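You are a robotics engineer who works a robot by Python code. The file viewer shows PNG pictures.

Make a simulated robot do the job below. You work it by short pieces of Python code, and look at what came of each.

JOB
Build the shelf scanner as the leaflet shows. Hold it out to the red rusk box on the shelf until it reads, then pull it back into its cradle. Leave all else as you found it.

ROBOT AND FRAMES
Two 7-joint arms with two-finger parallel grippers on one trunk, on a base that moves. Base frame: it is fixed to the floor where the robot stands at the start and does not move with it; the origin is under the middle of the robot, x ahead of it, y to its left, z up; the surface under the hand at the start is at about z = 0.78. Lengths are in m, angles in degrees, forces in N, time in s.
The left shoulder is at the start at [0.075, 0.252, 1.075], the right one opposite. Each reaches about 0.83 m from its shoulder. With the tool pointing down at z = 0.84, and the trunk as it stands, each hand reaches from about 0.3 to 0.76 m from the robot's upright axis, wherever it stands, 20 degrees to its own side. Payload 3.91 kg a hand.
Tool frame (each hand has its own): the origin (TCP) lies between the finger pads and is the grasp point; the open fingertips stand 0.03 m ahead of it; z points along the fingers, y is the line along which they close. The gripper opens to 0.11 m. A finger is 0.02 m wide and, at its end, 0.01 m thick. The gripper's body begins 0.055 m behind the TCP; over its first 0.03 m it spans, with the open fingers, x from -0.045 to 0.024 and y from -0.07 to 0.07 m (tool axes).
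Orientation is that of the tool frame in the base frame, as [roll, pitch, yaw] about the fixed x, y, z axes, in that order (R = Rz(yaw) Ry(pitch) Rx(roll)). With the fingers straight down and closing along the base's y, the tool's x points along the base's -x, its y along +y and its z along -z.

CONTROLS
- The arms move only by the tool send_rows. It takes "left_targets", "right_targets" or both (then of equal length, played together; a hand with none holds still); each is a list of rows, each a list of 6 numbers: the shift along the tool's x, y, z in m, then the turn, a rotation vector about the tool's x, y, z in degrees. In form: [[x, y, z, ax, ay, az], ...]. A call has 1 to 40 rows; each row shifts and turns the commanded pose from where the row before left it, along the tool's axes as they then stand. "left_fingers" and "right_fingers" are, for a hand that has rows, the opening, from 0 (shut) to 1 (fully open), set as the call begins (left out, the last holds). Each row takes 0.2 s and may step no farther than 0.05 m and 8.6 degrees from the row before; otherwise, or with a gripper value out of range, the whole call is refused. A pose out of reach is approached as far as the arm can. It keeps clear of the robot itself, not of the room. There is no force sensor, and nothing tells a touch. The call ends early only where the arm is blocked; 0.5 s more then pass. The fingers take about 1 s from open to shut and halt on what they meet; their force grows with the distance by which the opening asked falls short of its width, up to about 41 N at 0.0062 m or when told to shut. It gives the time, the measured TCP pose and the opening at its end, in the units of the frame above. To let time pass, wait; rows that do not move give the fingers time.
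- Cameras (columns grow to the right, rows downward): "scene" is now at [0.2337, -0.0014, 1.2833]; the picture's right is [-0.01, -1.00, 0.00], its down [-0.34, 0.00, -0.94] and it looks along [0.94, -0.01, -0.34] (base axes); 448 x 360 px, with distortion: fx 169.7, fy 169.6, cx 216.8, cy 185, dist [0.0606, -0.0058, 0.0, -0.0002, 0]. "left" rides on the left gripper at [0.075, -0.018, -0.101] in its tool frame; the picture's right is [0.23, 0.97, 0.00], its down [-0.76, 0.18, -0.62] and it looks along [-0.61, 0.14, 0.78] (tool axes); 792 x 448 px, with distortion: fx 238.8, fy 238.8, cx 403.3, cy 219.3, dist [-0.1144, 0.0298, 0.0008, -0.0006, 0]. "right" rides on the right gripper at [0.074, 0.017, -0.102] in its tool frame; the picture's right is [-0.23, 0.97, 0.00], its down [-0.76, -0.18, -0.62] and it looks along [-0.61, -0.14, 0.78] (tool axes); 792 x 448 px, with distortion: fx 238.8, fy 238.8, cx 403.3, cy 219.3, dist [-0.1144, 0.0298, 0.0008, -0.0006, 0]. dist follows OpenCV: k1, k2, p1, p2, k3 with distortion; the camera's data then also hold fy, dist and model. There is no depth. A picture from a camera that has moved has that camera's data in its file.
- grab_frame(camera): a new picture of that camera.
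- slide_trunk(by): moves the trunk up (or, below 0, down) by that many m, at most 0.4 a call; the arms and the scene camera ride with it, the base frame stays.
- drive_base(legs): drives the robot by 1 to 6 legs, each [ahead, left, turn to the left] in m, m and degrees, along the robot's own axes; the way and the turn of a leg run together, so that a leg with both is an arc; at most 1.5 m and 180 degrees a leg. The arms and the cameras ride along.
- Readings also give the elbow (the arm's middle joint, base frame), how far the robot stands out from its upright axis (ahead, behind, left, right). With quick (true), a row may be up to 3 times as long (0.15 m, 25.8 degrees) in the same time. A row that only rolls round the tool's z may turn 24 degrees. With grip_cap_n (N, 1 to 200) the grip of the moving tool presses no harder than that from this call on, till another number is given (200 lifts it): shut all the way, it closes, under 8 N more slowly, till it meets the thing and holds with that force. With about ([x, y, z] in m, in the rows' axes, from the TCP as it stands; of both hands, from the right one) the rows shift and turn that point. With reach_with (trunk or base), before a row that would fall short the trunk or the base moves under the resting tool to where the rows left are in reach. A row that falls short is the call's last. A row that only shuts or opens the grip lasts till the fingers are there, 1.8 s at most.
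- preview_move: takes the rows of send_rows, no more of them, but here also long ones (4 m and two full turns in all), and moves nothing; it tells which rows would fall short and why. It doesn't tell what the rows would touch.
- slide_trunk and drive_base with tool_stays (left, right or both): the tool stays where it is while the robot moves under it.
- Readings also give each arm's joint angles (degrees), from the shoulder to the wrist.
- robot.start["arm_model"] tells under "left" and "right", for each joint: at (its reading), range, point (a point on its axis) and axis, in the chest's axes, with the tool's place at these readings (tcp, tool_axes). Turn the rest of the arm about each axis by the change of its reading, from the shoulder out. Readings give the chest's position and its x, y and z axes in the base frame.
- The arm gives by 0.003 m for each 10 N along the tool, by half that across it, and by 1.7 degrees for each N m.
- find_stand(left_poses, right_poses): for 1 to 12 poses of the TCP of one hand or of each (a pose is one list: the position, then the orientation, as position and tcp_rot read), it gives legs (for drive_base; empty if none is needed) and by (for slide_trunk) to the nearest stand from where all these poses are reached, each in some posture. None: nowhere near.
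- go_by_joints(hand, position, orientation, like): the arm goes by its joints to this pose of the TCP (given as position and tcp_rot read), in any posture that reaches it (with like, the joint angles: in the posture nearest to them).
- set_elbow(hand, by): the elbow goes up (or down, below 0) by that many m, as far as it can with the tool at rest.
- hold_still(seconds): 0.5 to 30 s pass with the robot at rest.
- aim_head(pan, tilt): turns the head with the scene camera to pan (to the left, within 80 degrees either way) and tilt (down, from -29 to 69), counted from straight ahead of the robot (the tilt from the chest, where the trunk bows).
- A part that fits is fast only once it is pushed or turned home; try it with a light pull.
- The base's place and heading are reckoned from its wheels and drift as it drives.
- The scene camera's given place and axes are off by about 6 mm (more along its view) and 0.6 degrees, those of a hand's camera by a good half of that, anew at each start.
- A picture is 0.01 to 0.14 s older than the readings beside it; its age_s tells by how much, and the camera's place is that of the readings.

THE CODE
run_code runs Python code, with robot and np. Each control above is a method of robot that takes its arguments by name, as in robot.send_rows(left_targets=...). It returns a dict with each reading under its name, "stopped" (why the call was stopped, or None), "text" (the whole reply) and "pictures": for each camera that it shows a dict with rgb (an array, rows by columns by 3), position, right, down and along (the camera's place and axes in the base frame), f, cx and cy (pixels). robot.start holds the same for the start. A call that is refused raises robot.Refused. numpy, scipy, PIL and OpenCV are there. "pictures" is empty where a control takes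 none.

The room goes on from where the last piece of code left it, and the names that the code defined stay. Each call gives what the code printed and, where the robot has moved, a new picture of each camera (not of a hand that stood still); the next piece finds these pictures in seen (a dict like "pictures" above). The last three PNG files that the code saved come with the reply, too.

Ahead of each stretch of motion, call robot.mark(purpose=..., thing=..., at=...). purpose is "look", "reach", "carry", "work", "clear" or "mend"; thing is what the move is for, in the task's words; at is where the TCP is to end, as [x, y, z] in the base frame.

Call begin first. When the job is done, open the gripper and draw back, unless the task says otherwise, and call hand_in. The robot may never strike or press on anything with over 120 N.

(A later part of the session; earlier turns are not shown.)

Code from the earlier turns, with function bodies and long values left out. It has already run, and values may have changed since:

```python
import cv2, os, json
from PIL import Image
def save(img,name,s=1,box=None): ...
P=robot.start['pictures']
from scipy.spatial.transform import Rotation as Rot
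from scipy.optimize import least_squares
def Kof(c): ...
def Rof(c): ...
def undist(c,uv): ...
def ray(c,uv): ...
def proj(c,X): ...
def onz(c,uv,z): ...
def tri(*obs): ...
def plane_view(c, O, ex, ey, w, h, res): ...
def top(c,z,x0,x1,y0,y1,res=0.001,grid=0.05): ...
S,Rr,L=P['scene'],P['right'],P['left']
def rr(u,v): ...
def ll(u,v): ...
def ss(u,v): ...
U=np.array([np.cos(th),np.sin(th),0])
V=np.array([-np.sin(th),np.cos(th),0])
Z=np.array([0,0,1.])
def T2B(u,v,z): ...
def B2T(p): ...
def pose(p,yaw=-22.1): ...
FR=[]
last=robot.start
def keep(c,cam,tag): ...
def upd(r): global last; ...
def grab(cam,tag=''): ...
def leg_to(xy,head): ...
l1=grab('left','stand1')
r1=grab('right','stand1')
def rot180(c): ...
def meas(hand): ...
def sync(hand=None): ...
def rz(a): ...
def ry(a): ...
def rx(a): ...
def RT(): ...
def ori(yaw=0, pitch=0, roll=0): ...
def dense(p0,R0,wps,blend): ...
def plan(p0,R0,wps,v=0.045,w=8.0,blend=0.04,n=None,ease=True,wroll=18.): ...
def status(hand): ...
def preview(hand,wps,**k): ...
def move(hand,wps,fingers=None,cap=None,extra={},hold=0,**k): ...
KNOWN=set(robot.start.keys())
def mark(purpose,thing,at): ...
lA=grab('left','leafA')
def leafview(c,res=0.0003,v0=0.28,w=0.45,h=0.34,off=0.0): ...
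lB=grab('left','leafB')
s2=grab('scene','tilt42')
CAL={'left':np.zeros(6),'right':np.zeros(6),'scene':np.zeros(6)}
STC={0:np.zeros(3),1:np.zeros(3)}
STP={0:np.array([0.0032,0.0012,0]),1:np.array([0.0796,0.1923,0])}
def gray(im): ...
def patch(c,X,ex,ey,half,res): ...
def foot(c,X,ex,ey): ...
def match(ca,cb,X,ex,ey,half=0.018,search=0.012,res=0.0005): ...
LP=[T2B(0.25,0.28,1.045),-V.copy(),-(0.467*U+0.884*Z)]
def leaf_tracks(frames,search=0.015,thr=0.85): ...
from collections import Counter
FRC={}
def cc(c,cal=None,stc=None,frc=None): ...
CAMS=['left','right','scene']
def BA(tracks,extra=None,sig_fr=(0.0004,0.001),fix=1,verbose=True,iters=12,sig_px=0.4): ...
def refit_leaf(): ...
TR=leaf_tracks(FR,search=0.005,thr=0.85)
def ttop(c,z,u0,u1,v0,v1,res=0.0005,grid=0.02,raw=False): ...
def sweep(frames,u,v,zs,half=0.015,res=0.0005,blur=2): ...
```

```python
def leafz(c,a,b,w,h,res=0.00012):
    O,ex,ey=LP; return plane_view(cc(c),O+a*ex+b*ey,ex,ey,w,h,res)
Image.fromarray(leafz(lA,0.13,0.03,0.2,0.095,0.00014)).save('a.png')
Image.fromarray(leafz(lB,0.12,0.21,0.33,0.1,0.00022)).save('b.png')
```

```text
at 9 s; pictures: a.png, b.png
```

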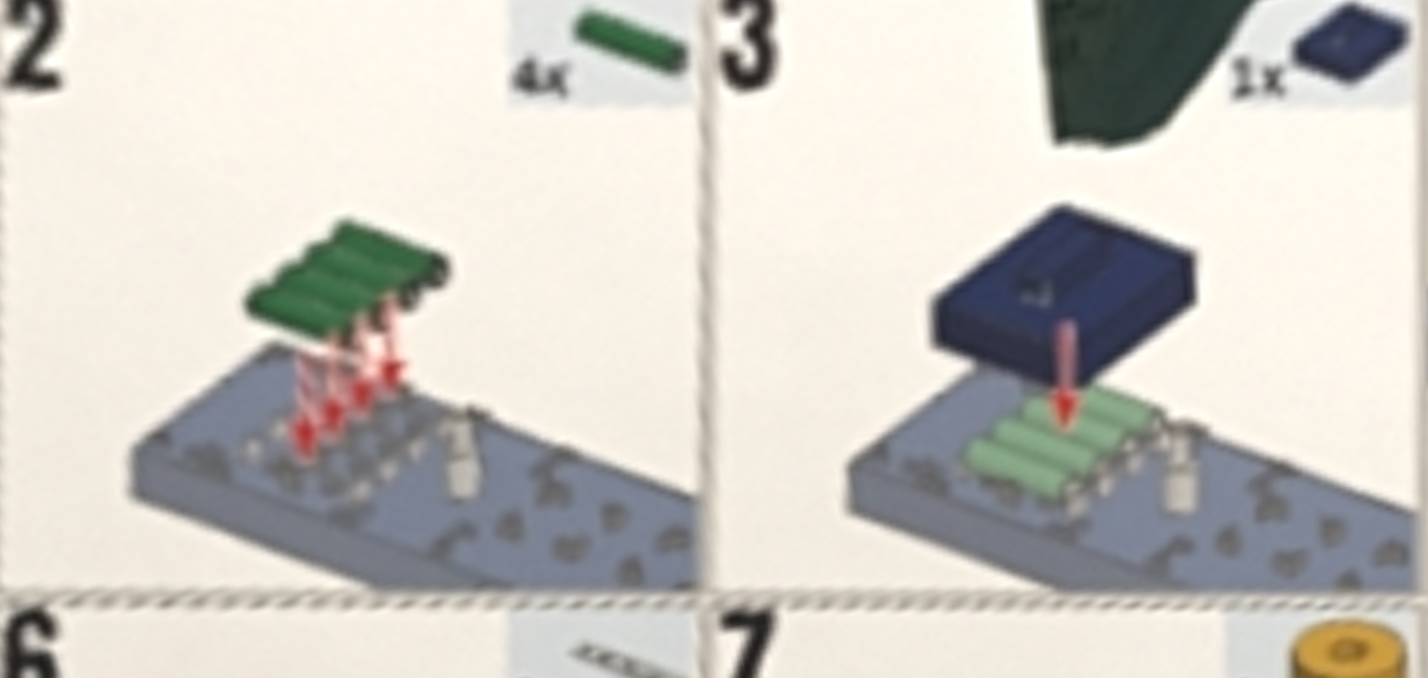

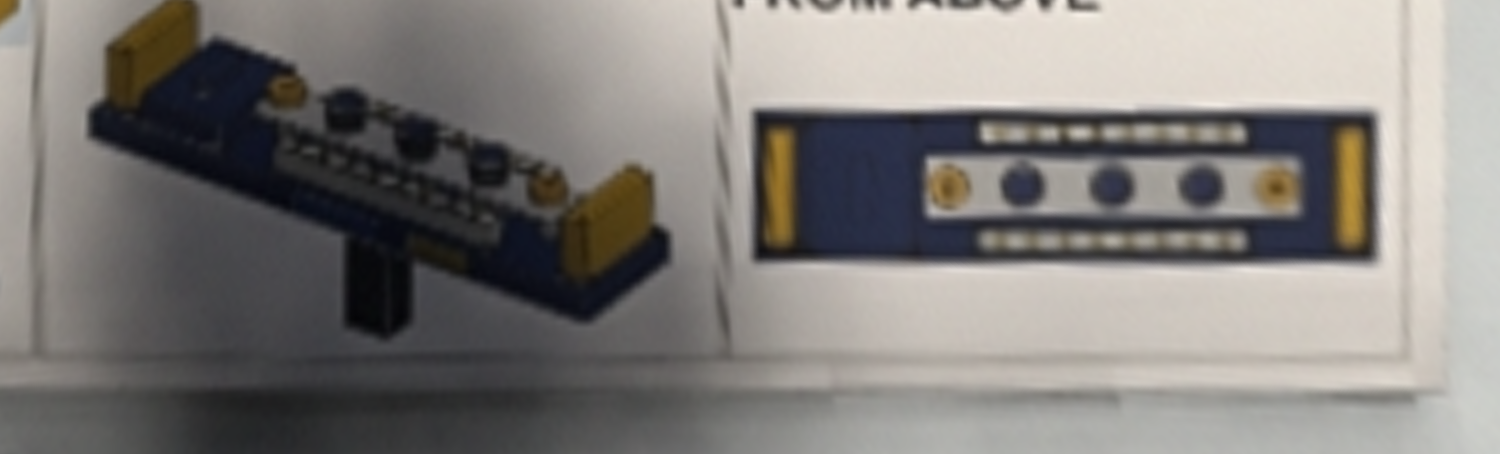

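```python
KNOWN|={"left joints allow a turn about the tool's z of","right joints allow a turn about the tool's z of"}
p1=T2B(0.04,0.16,0.995); R1=ori(-15,0)
mark('reach','first battery cell, passing over its seats',p1)
r=move('left',[(T2B(0.09,0.11,1.02),ori(-14,5)),(p1,R1)],fingers=0.6)
lC=grab('left','seats'); lC['grip']=last['left_grip_width']
save(rot180(lC),'a.png',4,(200,220,580,448))
Image.fromarray(ttop(lC,0.93,-0.05,0.08,0.0,0.22,res=0.00016,grid=0.01)).save('b.png')
```

```text
left T [0.0404 0.1599 0.9943] err mm [ 0.4 -0.1 -0.7] deg [-0.12 -0.07 -0.1 ] grip 0.0659 q [138.2, 37.3, -92.1, 105.5, 104.9, -94.0, 53.0] elbow [-0.1   0.43  1.15] t 10.2
at 10 s; pictures: scene, left, a.png, b.png
```

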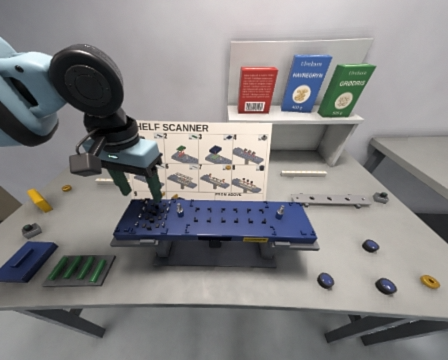

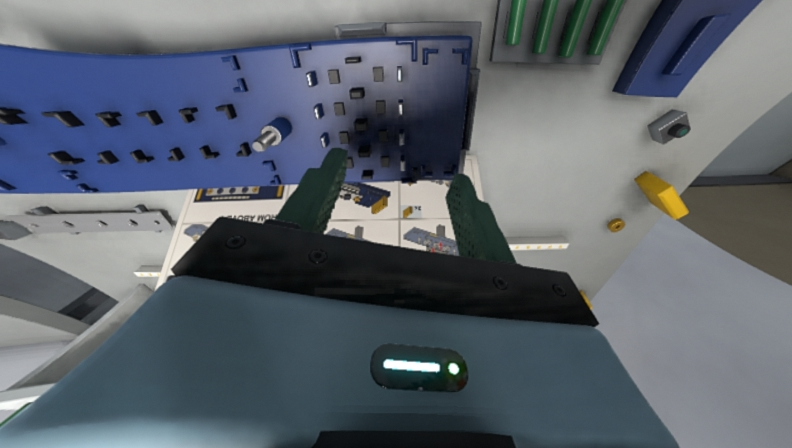

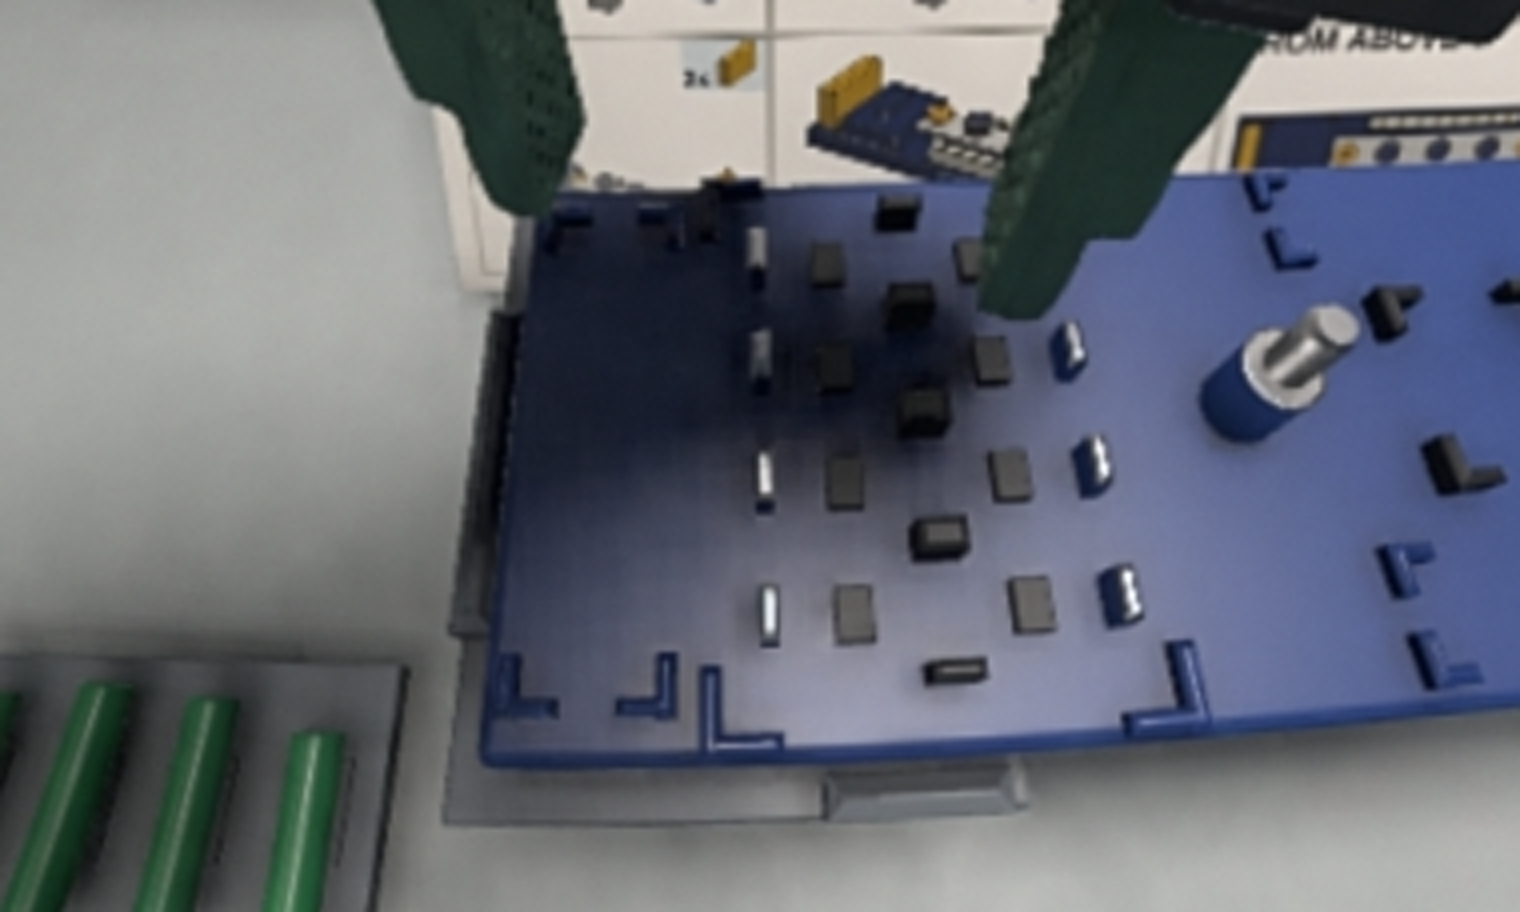

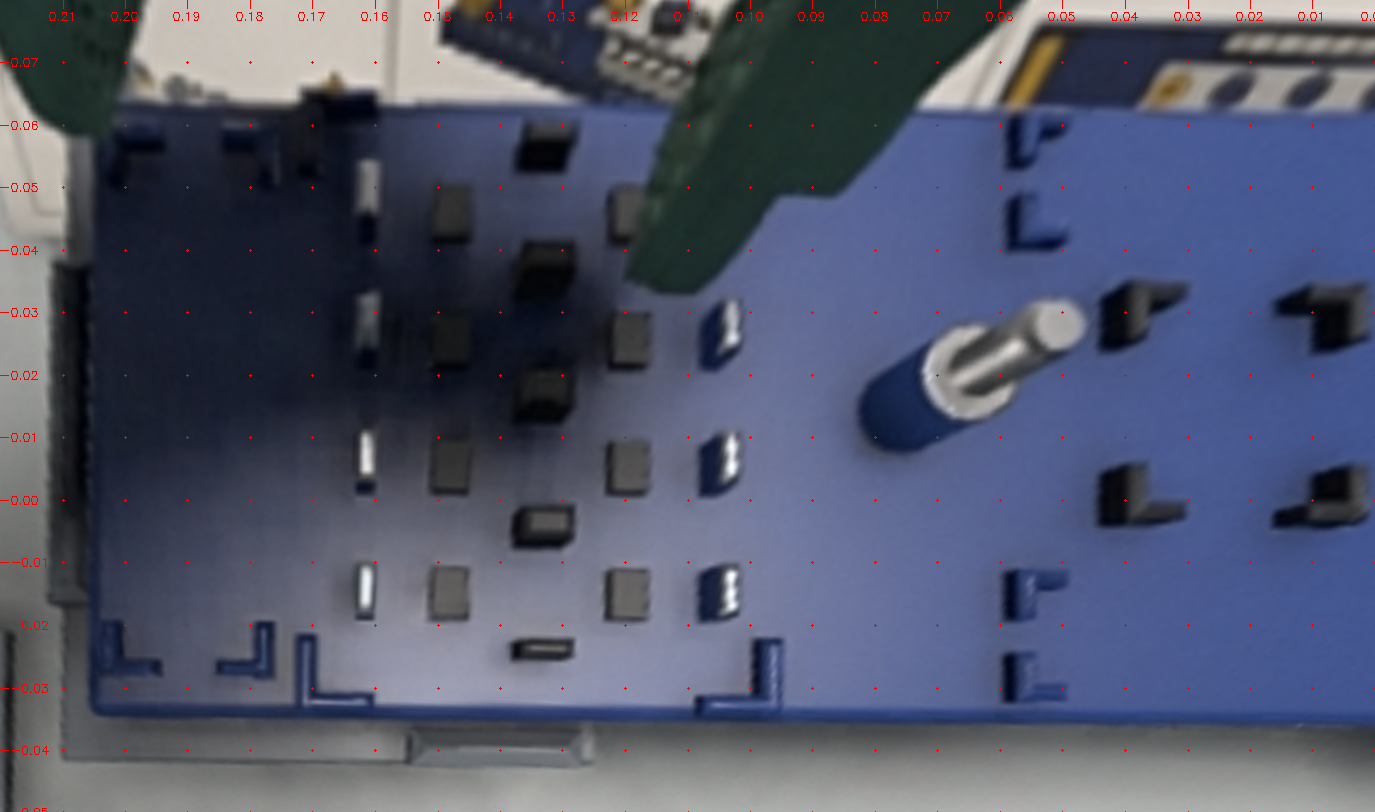

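```python
def toolcam(hand,cal=None):
    # camera in tool frame, from a stored frame with its tool pose
    return cc(TC[hand],cal=CAL[hand] if cal is None else cal,stc=np.zeros(3),frc=np.zeros(6))
TC={}
for h in ('left','right'):
    p=np.array(robot.start[h+'_position']);R=Rot.from_euler('xyz',robot.start[h+'_tcp_rot'],degrees=True).as_matrix()
    c=dict(P[h]); c['position']=R.T@(c['position']-p)
    for k in('right','down','along'): c[k]=R.T@c[k]
    c.update(cam=h,stand=1,id=-1); TC[h]=c; print(h,c['position'],Rof(c).T)
p,R=meas('left'); print(R.T@(lC['position']-p),(R.T@Rof(lC)).T)
def zoom(img,box,s,gamma=1.0,pts=None,step=10,lines=None):
    if isinstance(img,dict): img=img['rgb']
    x0,y0,x1,y1=box
    im=cv2.resize(img[y0:y1,x0:x1],None,fx=s,fy=s,interpolation=cv2.INTER_CUBIC)
    im=(255*(im/255.)**gamma).astype(np.uint8).copy()
    f=lambda q:(int(round(((q[0]-x0+.5)*s-.5)*16)),int(round(((q[1]-y0+.5)*s-.5)*16)))
    if step:
        for x in range(-(-x0//step)*step,x1,step):
            q=int((x-x0+.5)*s); cv2.line(im,(q,0),(q,6),(255,0,0),1); cv2.putText(im,str(x),(q-12,18),0,0.4,(255,0,0),1)
        for y in range(-(-y0//step)*step,y1,step):
            q=int((y-y0+.5)*s); cv2.line(im,(0,q),(6,q),(255,0,0),1); cv2.putText(im,str(y),(8,q+4),0,0.4,(255,0,0),1)
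    if pts is not None:
        for q in pts:
            if np.isfinite(q).all(): cv2.circle(im,f(q),32,(255,0,255),-1,cv2.LINE_AA,4)
    if lines is not None:
        for ln in lines:
            for a,b in zip(ln[:-1],ln[1:]):
                if np.isfinite(a).all() and np.isfinite(b).all(): cv2.line(im,f(a),f(b),(255,60,0),1,cv2.LINE_AA,4)
    return im
def tips(g): return np.array([[x,s*(g/2+t),0.03] for s in(1,-1) for x in(-.01,.01) for t in (0,0.01)])
tc=toolcam('left')
a=zoom(lB,(270,130,330,200),10,0.5,proj(tc,tips(0.11))); b=zoom(lB,(465,165,525,235),10,0.5,proj(tc,tips(0.11)))
c_=zoom(lC,(300,135,360,205),10,0.5,proj(tc,tips(0.0659))); d=zoom(lC,(435,160,495,230),10,0.5,proj(tc,tips(0.0659)))
Image.fromarray(np.vstack([np.hstack([a,b]),np.hstack([c_,d])])).save('a.png')
```

```text
left [ 0.0755 -0.0168 -0.1007] [[ 0.2276  0.9737 -0.0011]
 [-0.7622  0.1774 -0.6226]
 [-0.606   0.1426  0.7826]]
right [ 0.0727  0.0166 -0.1012] [[-0.2258  0.9742 -0.0005]
 [-0.7611 -0.1767 -0.624 ]
 [-0.608  -0.1406  0.7814]]
[ 0.0765 -0.0168 -0.1003] [[ 0.2256  0.9742  0.0001]
 [-0.7625  0.1766 -0.6224]
 [-0.6064  0.1403  0.7827]]
at 10 s; pictures: a.png
```

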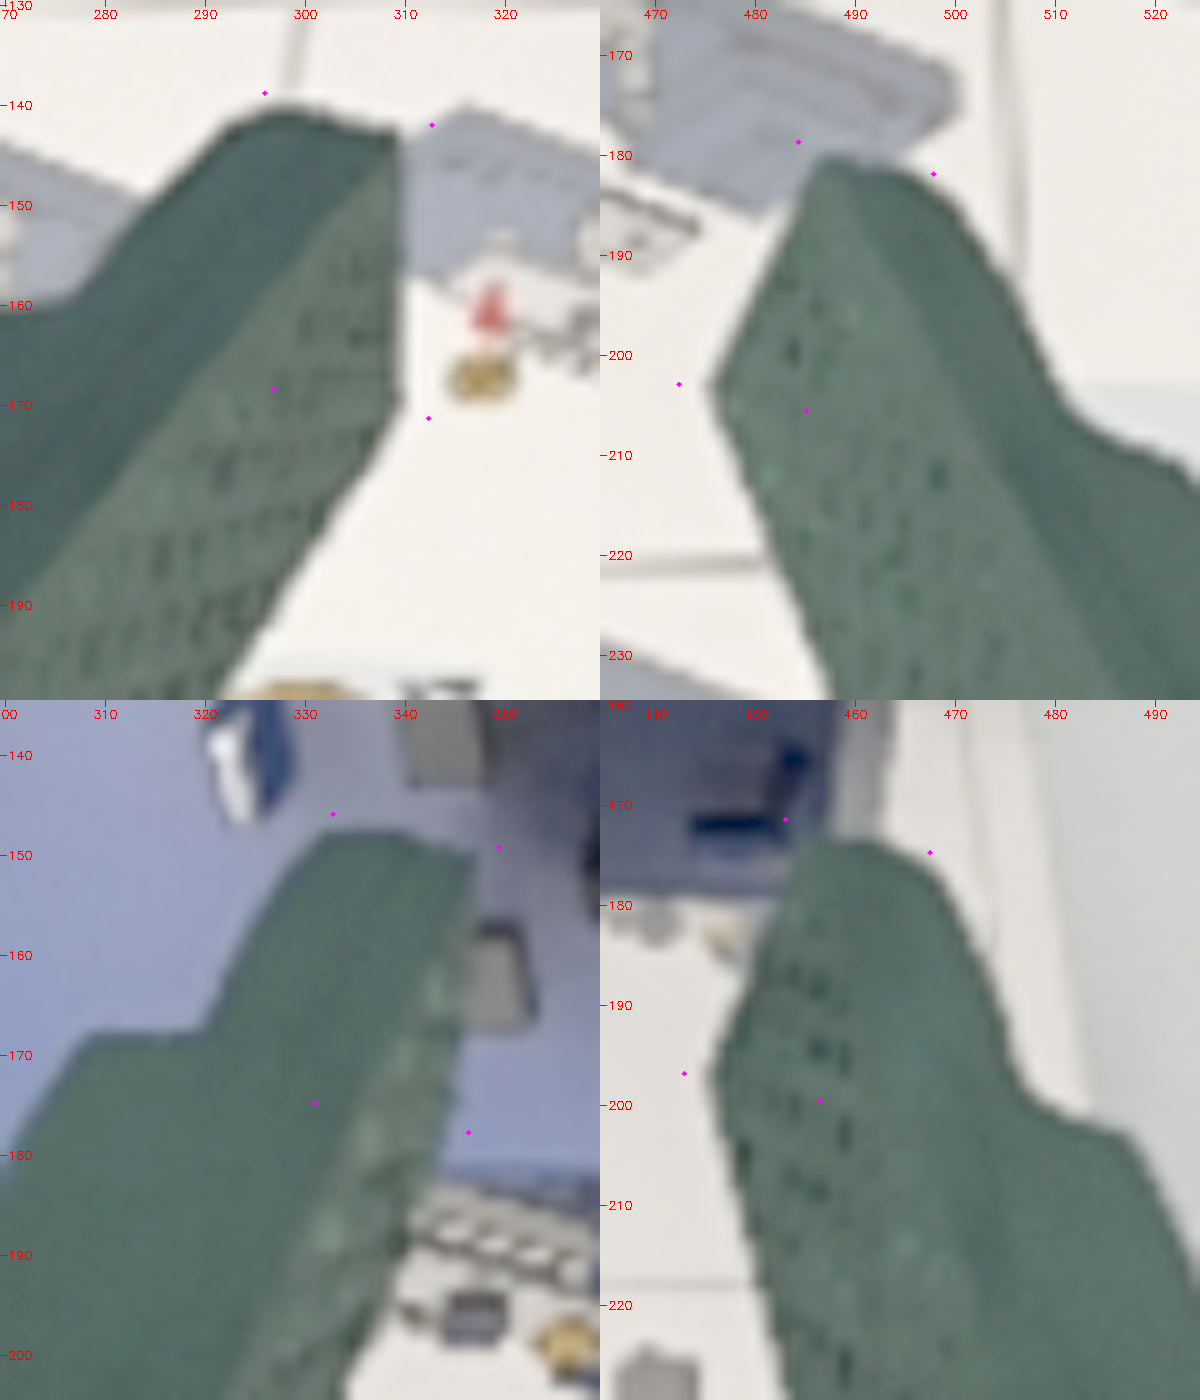

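```python
def grab(cam,tag=''):
    r=robot.grab_frame(camera=cam); upd(r)
    c=keep(r['pictures'][cam],cam,tag)
    if cam!='scene': c['tool']=meas(cam); c['grip']=last[cam+'_grip_width']
    return c
lC['tool']=meas('left')
print({i:np.round(np.r_[FRC[i][:3]*1e3,np.degrees(FRC[i][3:])],2) for i in FRC})
Image.fromarray(np.vstack([ttop(f,0.795,-0.09,0.03,0.25,0.53,res=0.0003,grid=0.01) for f in (l1,lC,s2)])).save('a.png')
```

```text
{0: array([ 0.1 ,  0.12,  0.  ,  0.01, -0.01,  0.02]), 1: array([-0.11, -0.12, -0.16, -0.02,  0.04, -0.02]), 2: array([ 0.01, -0.01,  0.03, -0.01, -0.  ,  0.01]), 3: array([-0.06,  0.  , -0.01,  0.01,  0.01, -0.  ]), 4: array([ 0.17,  0.26,  0.04,  0.01, -0.02,  0.07]), 5: array([ 0.18,  0.08,  0.16,  0.01, -0.04,  0.02]), 6: array([-0.26, -0.29,  0.1 ,  0.02, -0.  , -0.03]), 7: array([ 0.08,  0.06, -0.18,  0.01, -0.  , -0.05]), 8: array([-0.1 , -0.1 ,  0.01, -0.02,  0.01, -0.01])}
at 10 s; pictures: a.png
```

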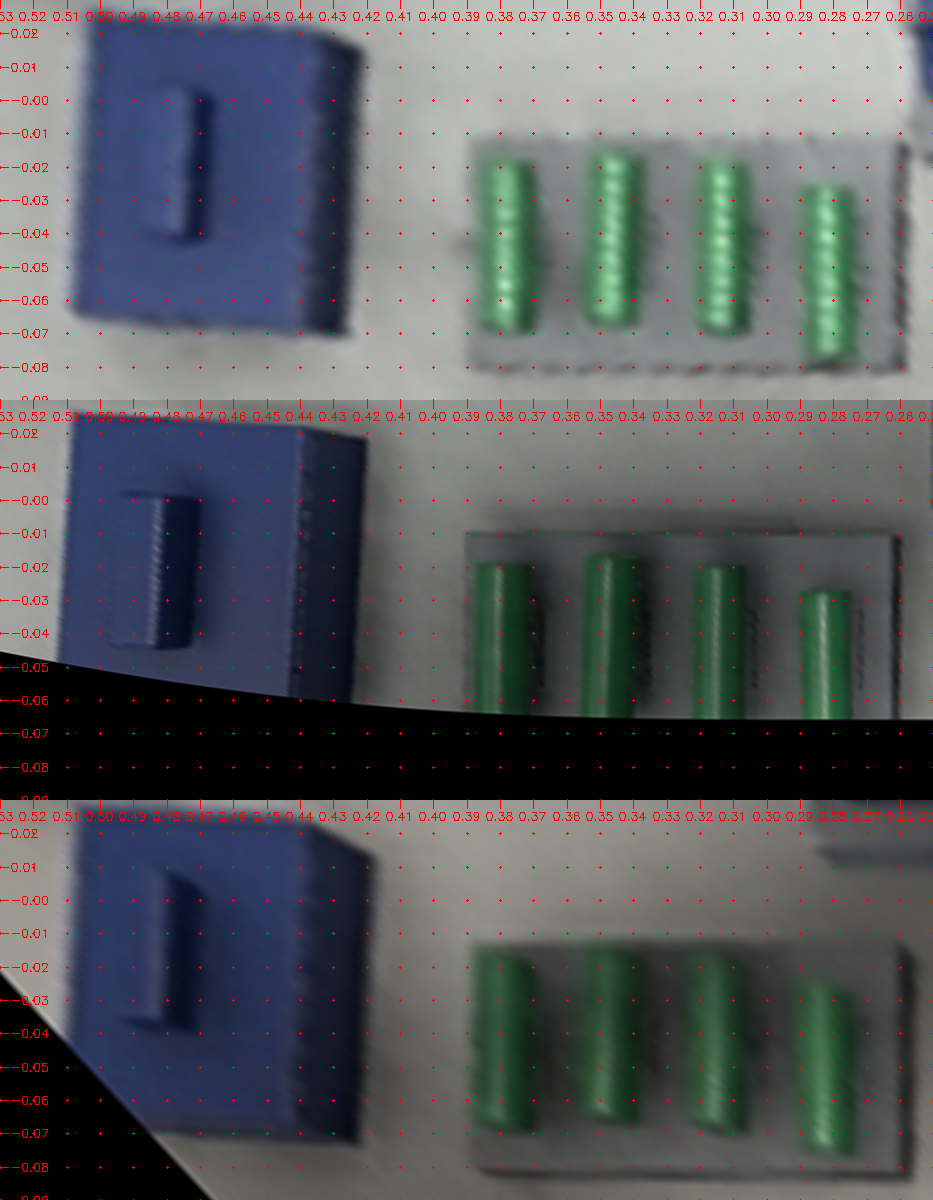

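```python
ph=T2B(-0.052,0.283,0.868)
mark('reach','first battery cell',T2B(-0.052,0.283,0.823))
preview('left',[(T2B(0.005,0.22,0.995),ori(-52,0)),(T2B(-0.045,0.29,0.985),ori(-85,0)),(ph,ori(-90,0))])
r=move('left',[(T2B(0.005,0.22,0.995),ori(-52,0))])
lD=grab('left','seats side')
r=move('left',[(T2B(-0.045,0.295,0.985),ori(-82,0)),(ph,ori(-90,0))])
lE=grab('left','cells hover')
save(rot180(lD),'a.png',3,(200,200,700,448))
save(rot180(lE),'b.png',4,(200,220,580,448))
```

```text
13 rows: every row is in reach
left T [0.0043 0.2201 0.9938] err mm [-0.7  0.1 -1.2] deg [-0.08 -0.06  0.1 ] grip 0.0659 q [138.4, 49.4, -90.2, 115.4, 105.3, -96.5, 14.5] elbow [-0.14  0.49  1.14] t 12.0
left T [-0.0511  0.2845  0.8654] err mm [ 0.9  1.5 -2.6] deg [ 0.   0.3 -0.1] grip 0.0659 q [121.4, 66.0, -94.2, 130.4, 87.5, -86.9, -25.9] elbow [-0.21  0.54  1.08] t 14.0
at 14 s; pictures: scene, left, a.png, b.png
```

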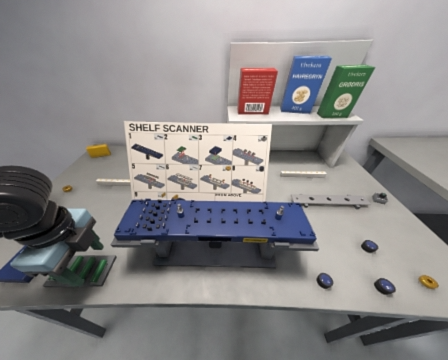

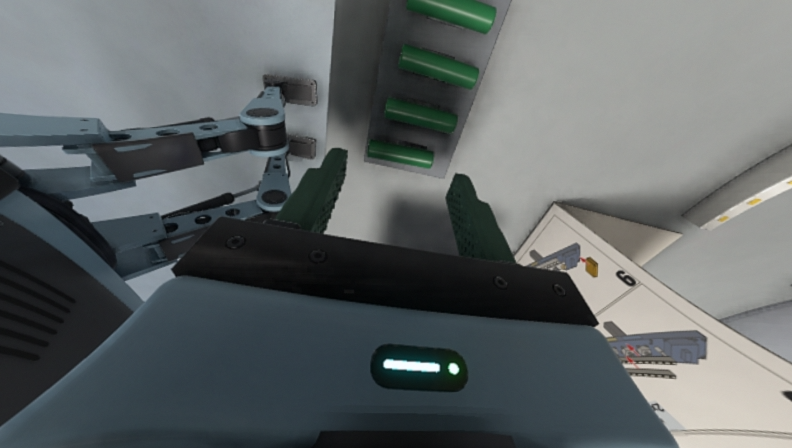

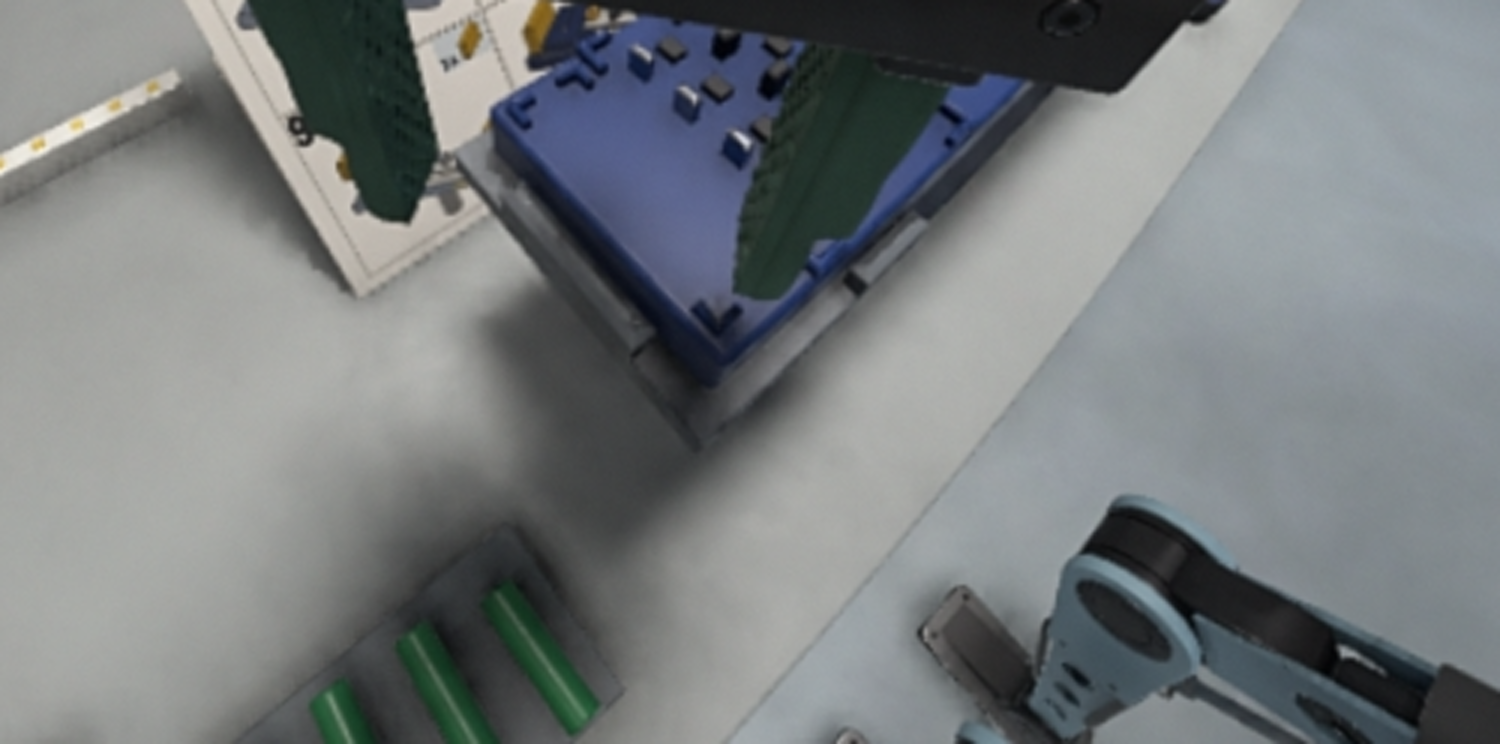

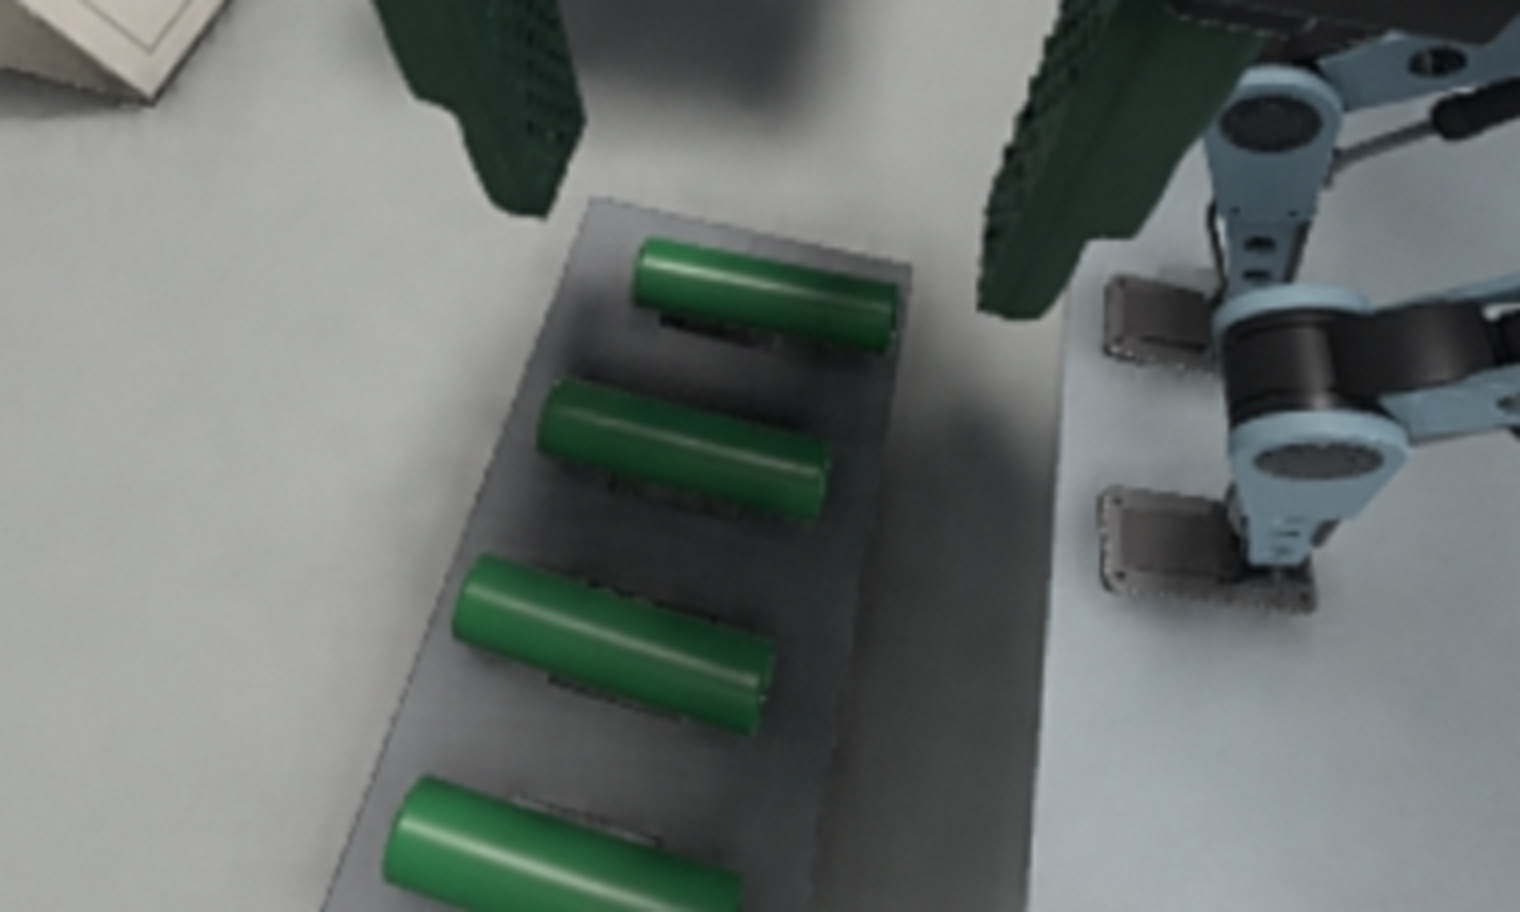

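```python
def track_at(X,ref,frames,half=0.008,search=0.004,thr=0.85,plane=None,ex=None,ey=None,res=0.00025,sig=0.4):
    ex=-V if ex is None else ex; ey=-U if ey is None else ey
    ob={ref['id']:proj(cc(ref),X)}
    for f in frames:
        if f is ref: continue
        uv,sc=match(cc(ref),cc(f),X,ex,ey,half=half,search=search,res=res)
        if sc>thr: ob[f['id']]=uv
    return {'X':np.array(X),'obs':ob,'plane':plane,'sig':sig}
def leaf_tracks(frames,search=0.004,thr=0.85,half=0.012):
    O,ex,ey=LP; tr=[]
    pts=[(a,b) for a in np.arange(0.022,0.42,0.022) for b in np.arange(0.02,0.315,0.022)]
    CC={f['id']:cc(f) for f in frames}
    for a,b in pts:
        X=O+a*ex+b*ey; best=None
        for ref in (lA,lB):
            ca=CC[ref['id']]; A,ok=patch(ca,X,ex,ey,half,0.0005)
            if not ok: continue
            g=cv2.GaussianBlur(gray(A),(0,0),2); gy,gx=np.gradient(g)
            ev=np.linalg.eigvalsh([[np.mean(gx*gx),np.mean(gx*gy)],[np.mean(gx*gy),np.mean(gy*gy)]])
            if ev[0]<1.0 or np.median(g)<110 or (g<70).mean()>0.3: continue
            ob={ref['id']:proj(ca,X)}
            for f in frames:
                if f is ref: continue
                uv,sc=match(ca,CC[f['id']],X,ex,ey,search=search,half=half)
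                if sc>thr: ob[f['id']]=uv
            if best is None or len(ob)>len(best): best=ob
        if best and len(best)>2: tr.append({'X':X,'obs':best,'plane':'leaf','sig':0.3})
    return tr
for h,pp in (('left',[0.0752,-0.0177,-0.1008]),('right',[0.0737,0.017,-0.1017])): TC[h]['position']=np.array(pp)
for f in (lC,lD,lE):
    p,R=f['tool']; print(R.T@(f['position']-p),np.degrees(Rot.from_matrix(Rof(TC['left']).T@R.T@Rof(f)).as_rotvec()))
TR=leaf_tracks(FR)
T2=[]
for u in (-0.015,0.005,0.025,0.046):
    for v in (0.148,0.119): T2.append(track_at(T2B(u,v,0.932),lC,FR,half=0.007,search=0.003,plane='pads'))
for u,v in [(-0.024,0.198),(-0.025,0.18),(-0.029,0.168),(-0.03,0.1),(-0.014,0.055),(-0.029,0.055),(0.044,0.055)]: T2.append(track_at(T2B(u,v,0.932),lC,FR,half=0.008,search=0.003,sig=0.7))
for u,v in [(-0.012,0.262),(-0.082,0.262),(-0.012,0.39)]: T2.append(track_at(T2B(u,v,0.79),lE,FR,half=0.007,search=0.005,plane='tray'))
T2=[t for t in T2 if len(t['obs'])>1]
print([(np.round(B2T(t['X']),3).tolist(),list(t['obs'])) for t in T2])
FOBS={'left':[(0.11,-1,1,(309.5,142.8)),(0.11,-1,-1,(309.8,170.2)),(0.11,1,1,(486.5,180.0)),(0.11,1,-1,(475.0,203.0)),(0.0659,-1,1,(347.3,149.8)),(0.0659,1,-1,(445,197))],'right':[]}
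FP=np.array([0.009,0.0015,0.03])
def fres(h,cal,fp): 
    c=toolcam(h,cal); return np.concatenate([proj(c,[sx*fp[0],sy*(g/2+fp[1]),fp[2]])-uv for g,sy,sx,uv in FOBS[h]]) if FOBS[h] else np.zeros(0)
def fextra(x):
    f=lambda fp: np.r_[np.r_[fres('left',x[:6],fp),fres('right',x[6:12],fp)]/0.6,(fp-[0.0095,0.001,0.03])/[0.001,0.002,0.0007]]
    fp=FP.copy()
    for i in range(2):
        e=f(fp); J=np.stack([(f(fp+np.eye(3)[j]*1e-6)-e)/1e-6 for j in range(3)],1); fp=fp-np.linalg.lstsq(J,e,rcond=None)[0]
    fextra.fp=fp
    return f(fp)
BA(TR+T2,extra=fextra); print(fextra.fp,fres('left',CAL['left'],fextra.fp))
print([(np.round(B2T(t['X']),4).tolist()) for t in T2])
print({i:np.round(np.r_[FRC[i][:3]*1e3,np.degrees(FRC[i][3:])],2) for i in FRC})
```

```text
[ 0.0765 -0.0168 -0.1003] [ 0.0137 -0.1296  0.0511]
[ 0.0765 -0.0166 -0.1015] [ 0.0435 -0.0039 -0.1213]
[ 0.0736 -0.0185 -0.101 ] [-0.0868  0.0771  0.0033]
[([-0.015, 0.119, 0.932], [9, 4]), ([0.005, 0.119, 0.932], [9, 4]), ([-0.024, 0.198, 0.932], [9, 4]), ([-0.029, 0.168, 0.932], [9, 2, 4]), ([-0.03, 0.1, 0.932], [9, 2, 4, 5]), ([-0.014, 0.055, 0.932], [9, 0, 1, 2, 4, 5]), ([0.044, 0.055, 0.932], [9, 0, 1, 2, 4, 5, 8]), ([-0.012, 0.262, 0.79], [11, 10]), ([-0.082, 0.262, 0.79], [11, 2, 4])]
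left t mm [ 2.4  6.1 -0.6] +- [0.3 0.4 0.5] r deg [-0.54  0.06  0.07] +- [0.07 0.06 0.08]
right t mm [ 2.5 -0.1  2.1] +- [1.  1.1 1.2] r deg [-0.13  0.25  0.23] +- [0.11 0.12 0.09]
scene t mm [ 7.6  7.1 -0.1] +- [1.  1.1 0.8] r deg [-0.23  0.19 -0.42] +- [0.12 0.11 0.09]
stand 0 [-1. -0.] -0.05 +- [0.5 0.9]
{0: (122, 0.1), 1: (45, 0.15), 2: (64, 0.13), 3: (121, 0.09), 4: (100, 0.13), 5: (75, 0.14), 6: (97, 0.09), 7: (81, 0.11), 8: (86, 0.11), 9: (23, 0.1), 10: (4, 0.26), 11: (13, 0.08)}
[0.0094 0.0011 0.0297] [ 0.3529 -0.2003 -0.0261  0.2291 -0.1378  0.02   -0.0746 -0.08   -0.4086  0.0239  0.1726 -0.2077]
[[-0.0139, 0.1189, 0.927], [0.0064, 0.1188, 0.927], [-0.0228, 0.2001, 0.9233], [-0.0282, 0.1689, 0.9253], [-0.0295, 0.1003, 0.929], [-0.0132, 0.0549, 0.9294], [0.0452, 0.0549, 0.9294], [-0.0101, 0.2597, 0.7852], [-0.0811, 0.26, 0.7853]]
{0: array([ 0.19,  0.09, -0.04, -0.01, -0.  ,  0.02]), 1: array([-0.24, -0.16, -0.19, -0.01,  0.04, -0.04]), 2: array([ 0.05,  0.07,  0.09,  0.  , -0.02,  0.04]), 3: array([-0.11,  0.01, -0.01,  0.  ,  0.01, -0.01]), 4: array([ 0.18,  0.47,  0.25,  0.02, -0.04,  0.11]), 5: array([ 0.31,  0.07,  0.17,  0.  , -0.05,  0.04]), 6: array([-0.37, -0.41, -0.16,  0.04,  0.02, -0.03]), 7: array([ 0.35,  0.34,  0.04,  0.02, -0.01, -0.1 ]), 8: array([-0.1 , -0.05,  0.07, -0.01, -0.  , -0.01]), 9: array([-0.08, -0.13, -0.09, -0.02, -0.  ,  0.04]), 10: array([-0.25, -0.28,  0.03, -0.02,  0.01, -0.04]), 11: array([ 0.06, -0.03, -0.15,  0.02, -0.  , -0.01])}
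at 14 s; pictures: none, as the robot has not moved
```

```python
r=robot.grab_frame(camera='left'); print({k:v for k,v in r.items() if k not in('pictures',)}); print(r['pictures']['left']['position'],lE['position'],seen['left']['position'] if 'left' in seen else None)
status('left'); print(last['text'])
r=robot.preview_move(left_targets=[[0,0,0,0,0,0]]); print({k:v for k,v in r.items() if k not in('pictures',)})
```

```text
{'stopped': None, 'text': 'taken', 'taken': ''}
[0.5609 0.3827 0.9665] [0.5609 0.3827 0.9665] [0.5609 0.3827 0.9665]
left T [-0.0511  0.2845  0.8654] err mm [ 0.9  1.5 -2.6] deg [ 0.   0.3 -0.1] grip 0.0659 q [121.4, 66.0, -94.2, 130.4, 87.5, -86.9, -25.9] elbow [-0.21  0.54  1.08] t 14.0
clock: 14.0
left_position: [0.5497, 0.3078, 0.8654]
left_tcp_rot: [-179.7, 0.0, 67.8]
left_grip_width: 0.0659
left_joint angles: [121.4, 66.0, -94.2, 130.4, 87.5, -86.9, -25.9]
left_elbow: [0.4987, 0.6061, 1.0755]
right_position: [0.2931, -0.1829, 1.2055]
right_tcp_rot: [-180.0, 0.0, 158.3]
right_grip_width: 0.1099
right_joint angles: [28.3, 136.2, 41.6, 110.7, 146.1, -97.8, 44.3]
right_elbow: [0.0068, -0.2824, 1.3312]
left joints allow a turn about the tool's z of: [140.0, -190.0]
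trunk travel left (down, up): [-0.339, 0.176]
robot x, y, heading: [0.0796, 0.1923, -21.8]
stands out: [0.452, 0.308, 0.609, 0.548]
chest position: [0.1308, 0.1712, 1.087]
chest axes: [[0.7936, -0.3153, -0.5203], [0.3692, 0.9293, 0.0], [0.4836, -0.1921, 0.854]]
head pan, tilt: [0.0, 42.0]
{'stopped': None, 'text': 'every row is in reach', 'every row is in reach': ''}
at 14 s; pictures: scene
```

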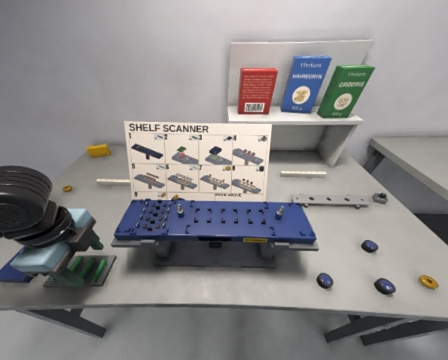

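```python
from scipy.ndimage import map_coordinates
TC['left']['position']=np.array([0.0753,-0.0176,-0.1009])
def tool_of(f):
    c=cc(f); t=toolcam(f['cam']); R=Rof(c)@Rof(t).T
    return c['position']-R@t['position'],R
def gripmask(f,grow=3):
    H,W=f['rgb'].shape[:2]; m=np.zeros((H,W),np.uint8)
    if f['cam']=='scene': return m
    g=f.get('grip',0.11); t=toolcam(f['cam'])
    for s in(1,-1):
        for (z0,z1,th) in((0.03,0.006,0.0105),(0.008,-0.055,0.018)):
            Q=np.array([[x,s*(g/2+0.001+y),z] for x in(-.0098,.0098) for y in(0,th) for z in np.linspace(z0,z1,6)])
            q=proj(t,Q); q=q[np.isfinite(q).all(1)]
            cv2.fillConvexPoly(m,cv2.convexHull(q.astype(np.int32)),1)
    poly={'left':[(0,447),(160,275),(200,208),(597,275),(600,325),(685,447)],'right':[(125,447),(195,345),(220,283),(595,227),(625,300),(712,447)]}[f['cam']]
    cv2.fillPoly(m,[np.array(poly,np.int32)],1)
    return cv2.dilate(m,np.ones((2*grow+1,2*grow+1),np.uint8))
def seg(a,b,n=12,trim=0.08): 
    t=np.linspace(trim,1-trim,n)[:,None]; return np.array(a)*(1-t)+np.array(b)*t
def edgefit(model,x0,frames,chan=None,rads=(4,3,2,1.5),prior=None,cams=None,minG=4,polar=False,verbose=True,nomask=False):
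    x=np.array(x0,float); CCs=cams or [cc(f) for f in frames]
    IM=[]
    for f in frames:
        im=f['rgb'].astype(np.float32); im=im if chan is None else chan(im)[...,None]
        IM.append(im)
    MS=[gripmask(f,1)*(0 if nomask else 1) for f in frames]
    for rad in rads:
        data=[]
        for c,im,ms in zip(CCs,IM,MS):
            ls=[proj(c,l) for l in model(x,c)]
            if not ls: data.append(None); continue
            q=np.concatenate(ls); t=np.concatenate([np.gradient(l,axis=0) for l in ls]); t/=np.linalg.norm(t,axis=1,keepdims=True)+1e-12
            n=np.stack([-t[:,1],t[:,0]],1); H,W=ms.shape
            ok=np.isfinite(q).all(1)&np.isfinite(n).all(1); q=np.nan_to_num(q); n=np.nan_to_num(n); t=np.nan_to_num(t)
            ok&=(q[:,0]>2)&(q[:,1]>2)&(q[:,0]<W-3)&(q[:,1]<H-3)
            ok&=ms[np.clip(q[:,1],0,H-1).astype(int),np.clip(q[:,0],0,W-1).astype(int)]==0
            s=np.arange(-rad-0.5,rad+0.51,0.125); pr=0
            for dt in(-0.7,0,0.7):
                Q=q[:,None]+n[:,None]*s[None,:,None]+t[:,None]*dt
                pr=pr+np.stack([map_coordinates(im[...,k],[Q[...,1],Q[...,0]],order=3,mode='nearest') for k in range(im.shape[2])],2)/3
            G=np.linalg.norm(pr[:,8:]-pr[:,:-8],axis=2); sm=s[4:-4]
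            k=(G*np.exp(-0.5*(sm/(rad*1.5))**2)).argmax(1)
            for _ in range(6):
                kk=np.clip(k[:,None]+[-1,0,1],0,len(sm)-1); k=kk[np.arange(len(k)),np.take_along_axis(G,kk,1).argmax(1)]
            g=G[np.arange(len(k)),k]; ok&=(g>minG)&(k>0)&(k<len(sm)-1)
            data.append((q+n*sm[k][:,None],n,ok))
        def res(x):
            o=[]
            for c,d in zip(CCs,data):
                if d is None: continue
                q=np.concatenate([proj(c,l) for l in model(x,c)]); o.append(np.nan_to_num(((q-d[0])*d[1]).sum(1))[d[2]]/0.3)
            if prior is not None: o.append((x-np.array(x0))/np.array(prior))
            return np.concatenate(o)
        so=least_squares(res,x,loss='soft_l1' if rad>2 else 'cauchy',f_scale=1.5,x_scale=np.array(prior) if prior is not None else 'jac'); x=so.x
    if verbose: print('fit',np.round(x,4),'n',[int(d[2].sum()) for d in data if d is not None],'med px',round(float(np.median(np.abs(so.fun))*0.3),2))
    return x
def overlay(f,model,x,size=500,margin=12,gamma=0.7,cam=None):
    c=cam or cc(f); ls=[proj(c,l) for l in model(x,c)]; q=np.concatenate(ls); q=q[np.isfinite(q).all(1)]
    H,W=f['rgb'].shape[:2]; lo=q.min(0)-margin;hi=q.max(0)+margin; d=int(min(max(hi-lo),H)); m=(lo+hi)/2
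    x0=int(np.clip(m[0]-d/2,0,W-d)); y0=int(np.clip(m[1]-d/2,0,H-d))
    im=zoom(f,(x0,y0,x0+d,y0+d),size/d,gamma,lines=ls,step=0); im=cv2.resize(im,(size,size))
    return im if f['cam']=='scene' else im[::-1,::-1]
def cyl(C,a,r,Lh,c,n=14):
    # silhouette of a cylinder: centre C, axis a, radius r, half length Lh
    d=c['position']-C; h=d@a; w=d-h*a; D=np.linalg.norm(w); w=w/D; s=np.cross(a,w); al=np.arccos(min(r/D,1))
    out=[seg(C-a*Lh+r*(w*np.cos(al)+k*s*np.sin(al)),C+a*Lh+r*(w*np.cos(al)+k*s*np.sin(al)),n) for k in(1,-1)]
    for e in(1,-1):
        ph=np.linspace(-al,al,n)*0.9 if h*e<Lh else np.pi+np.linspace(-1,1,n)*(np.pi-al)*0.9
        out.append(C+e*a*Lh+r*(np.cos(ph)[:,None]*w+np.sin(ph)[:,None]*s))
    return out
def dirT(deg): return U*np.cos(np.radians(deg))+V*np.sin(np.radians(deg))
green=lambda im: 100*np.log((im[...,1]+8)/((im[...,0]+im[...,2])/2+8))
green=lambda im: 2*(im[...,1]-(im[...,0]+im[...,2])/2)
mcell=lambda x,c: cyl(T2B(*x[:3]),dirT(x[3]),x[4],x[5],c)
CELLS=[]
for u,v in [(-0.052,0.282),(-0.044,0.314),(-0.041,0.346),(-0.044,0.378)]:
    CELLS.append(edgefit(mcell,[u,v,0.795,0,0.007,0.025],[lE,lD,lC,l1],chan=green,prior=[.01,.01,.01,5,.002,.002]))
Image.fromarray(np.vstack([np.hstack([overlay(f,mcell,CELLS[k],size=360) for f in (lE,lD,lC,l1)]) for k in(0,1)])).save('a.png')
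print(B2T(tool_of(lE)[0]))
```

```text
fit [-0.0512  0.2807  0.7989  1.3323  0.0065  0.0245] n [56, 56, 35, 56] med px 0.24
fit [-0.0438  0.3121  0.7993 -0.2764  0.0065  0.0246] n [56, 35, 40, 56] med px 0.14
fit [-0.0409  0.3442  0.7996 -1.6909  0.0066  0.0245] n [56, 23, 41, 56] med px 0.13
fit [-0.0433  0.3751  0.8001 -0.1528  0.0065  0.0243] n [34, 0, 39, 56] med px 0.13
[-0.0517  0.2827  0.8654]
at 14 s; pictures: a.png
```

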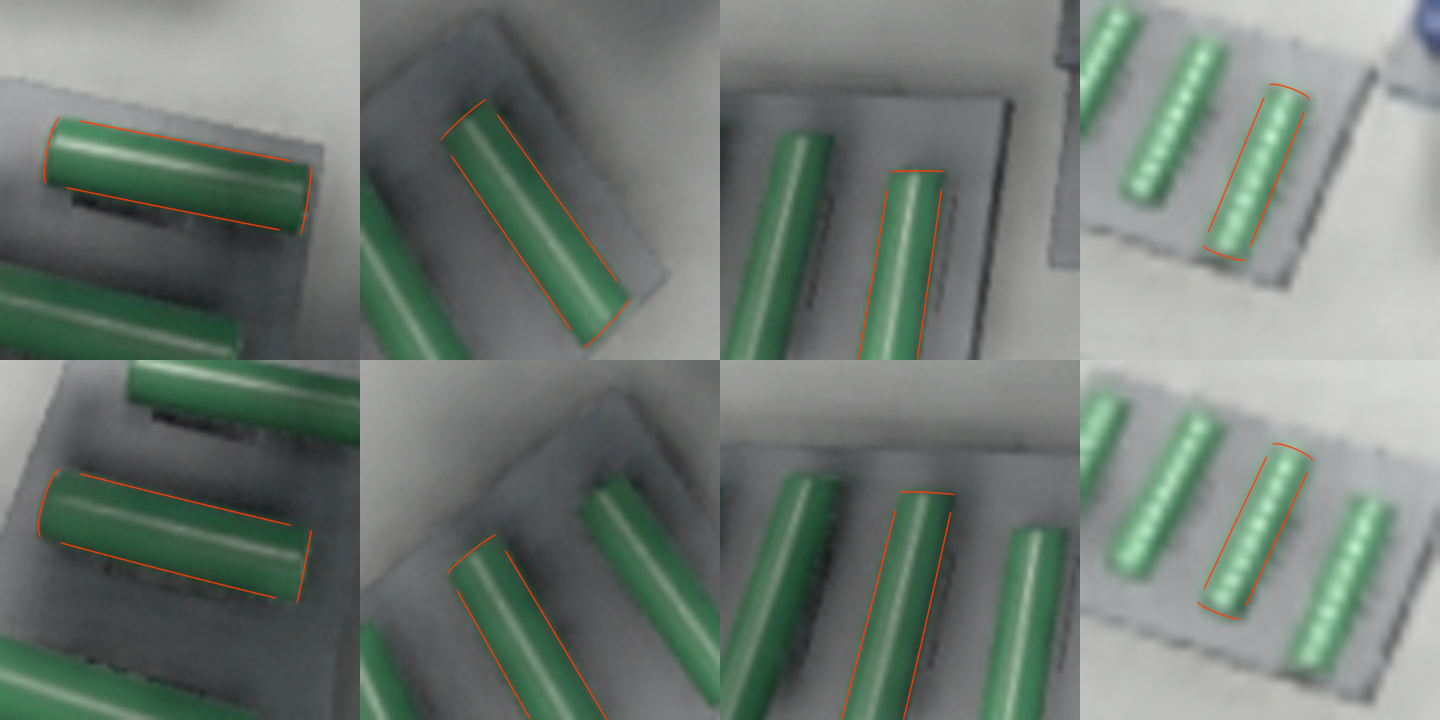

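```python
def rect(u0,u1,v0,v1,z,n=6,sides='nflr',F=None,trim=0.15):
    F=F or T2B
    d={'n':((u0,v0),(u0,v1)),'f':((u1,v0),(u1,v1)),'l':((u0,v1),(u1,v1)),'r':((u0,v0),(u1,v0))}
    return [seg(F(*d[s][0],z),F(*d[s][1],z),n,trim) for s in sides]
def frame(u,v,z,yaw):
    O=T2B(u,v,z);a=dirT(yaw);b=dirT(yaw+90)
    return lambda x,y,h: O+x*a+y*b+h*Z
def mpads(x,c):
    F=frame(*x[:4]);o=[]
    for i in range(4):
        for s in(1,-1):
            a=(i-1.5)*x[4];b=s*x[5]
            o+=rect(a-x[6],a+x[6],b-x[7],b+x[7],0,4,F=F)
    return o
xp=edgefit(mpads,[0.0155,0.1335,0.93,0,0.02,0.0143,0.004,0.003],[lC,lD,l1,L,r1],prior=[.003,.003,.004,1,.001,.001,.001,.001],rads=(2,1.5,1.5))
Image.fromarray(np.hstack([overlay(f,mpads,xp,size=750,gamma=0.6) for f in (lC,lD)])).save('a.png')
Image.fromarray(zoom(lD,(330,150,450,260),11,0.6)[::-1,::-1]).save('b.png')
```

```text
Traceback (most recent call last):
  File "code21", line 16, in <module>
    xp=edgefit(mpads,[0.0155,0.1335,0.93,0,0.02,0.0143,0.004,0.003],[lC,lD,l1,L,r1],prior=[.003,.003,.004,1,.001,.001,.001,.001],rads=(2,1.5,1.5))
  File "code20", line 22, in edgefit
    x=np.array(x0,float); CCs=cams or [cc(f) for f in frames]
                                       ~~^^^
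  File "code11", line 5, in cc
    cal=CAL[c['cam']] if cal is None else cal
            ~^^^^^^^
KeyError: 'cam'
at 14 s; pictures: none, as the robot has not moved
```

```python
S,Rr,L=FR[0],FR[1],FR[2]
xp=edgefit(mpads,[0.0155,0.1335,0.93,0,0.02,0.0143,0.004,0.003],[lC,lD,l1,L,r1],prior=[.003,.003,.004,1,.001,.001,.001,.001],rads=(2,1.5,1.5))
Image.fromarray(np.hstack([overlay(f,mpads,xp,size=750,gamma=0.6) for f in (lC,lD)])).save('a.png')
Image.fromarray(zoom(lD,(330,150,450,260),10,0.6)).save('b.png')
```

```text
fit [ 0.0156  0.1345  0.9298 -0.7139  0.0201  0.0142  0.0047  0.0033] n [110, 33, 128, 126, 108] med px 0.35
at 14 s; pictures: a.png, b.png
```

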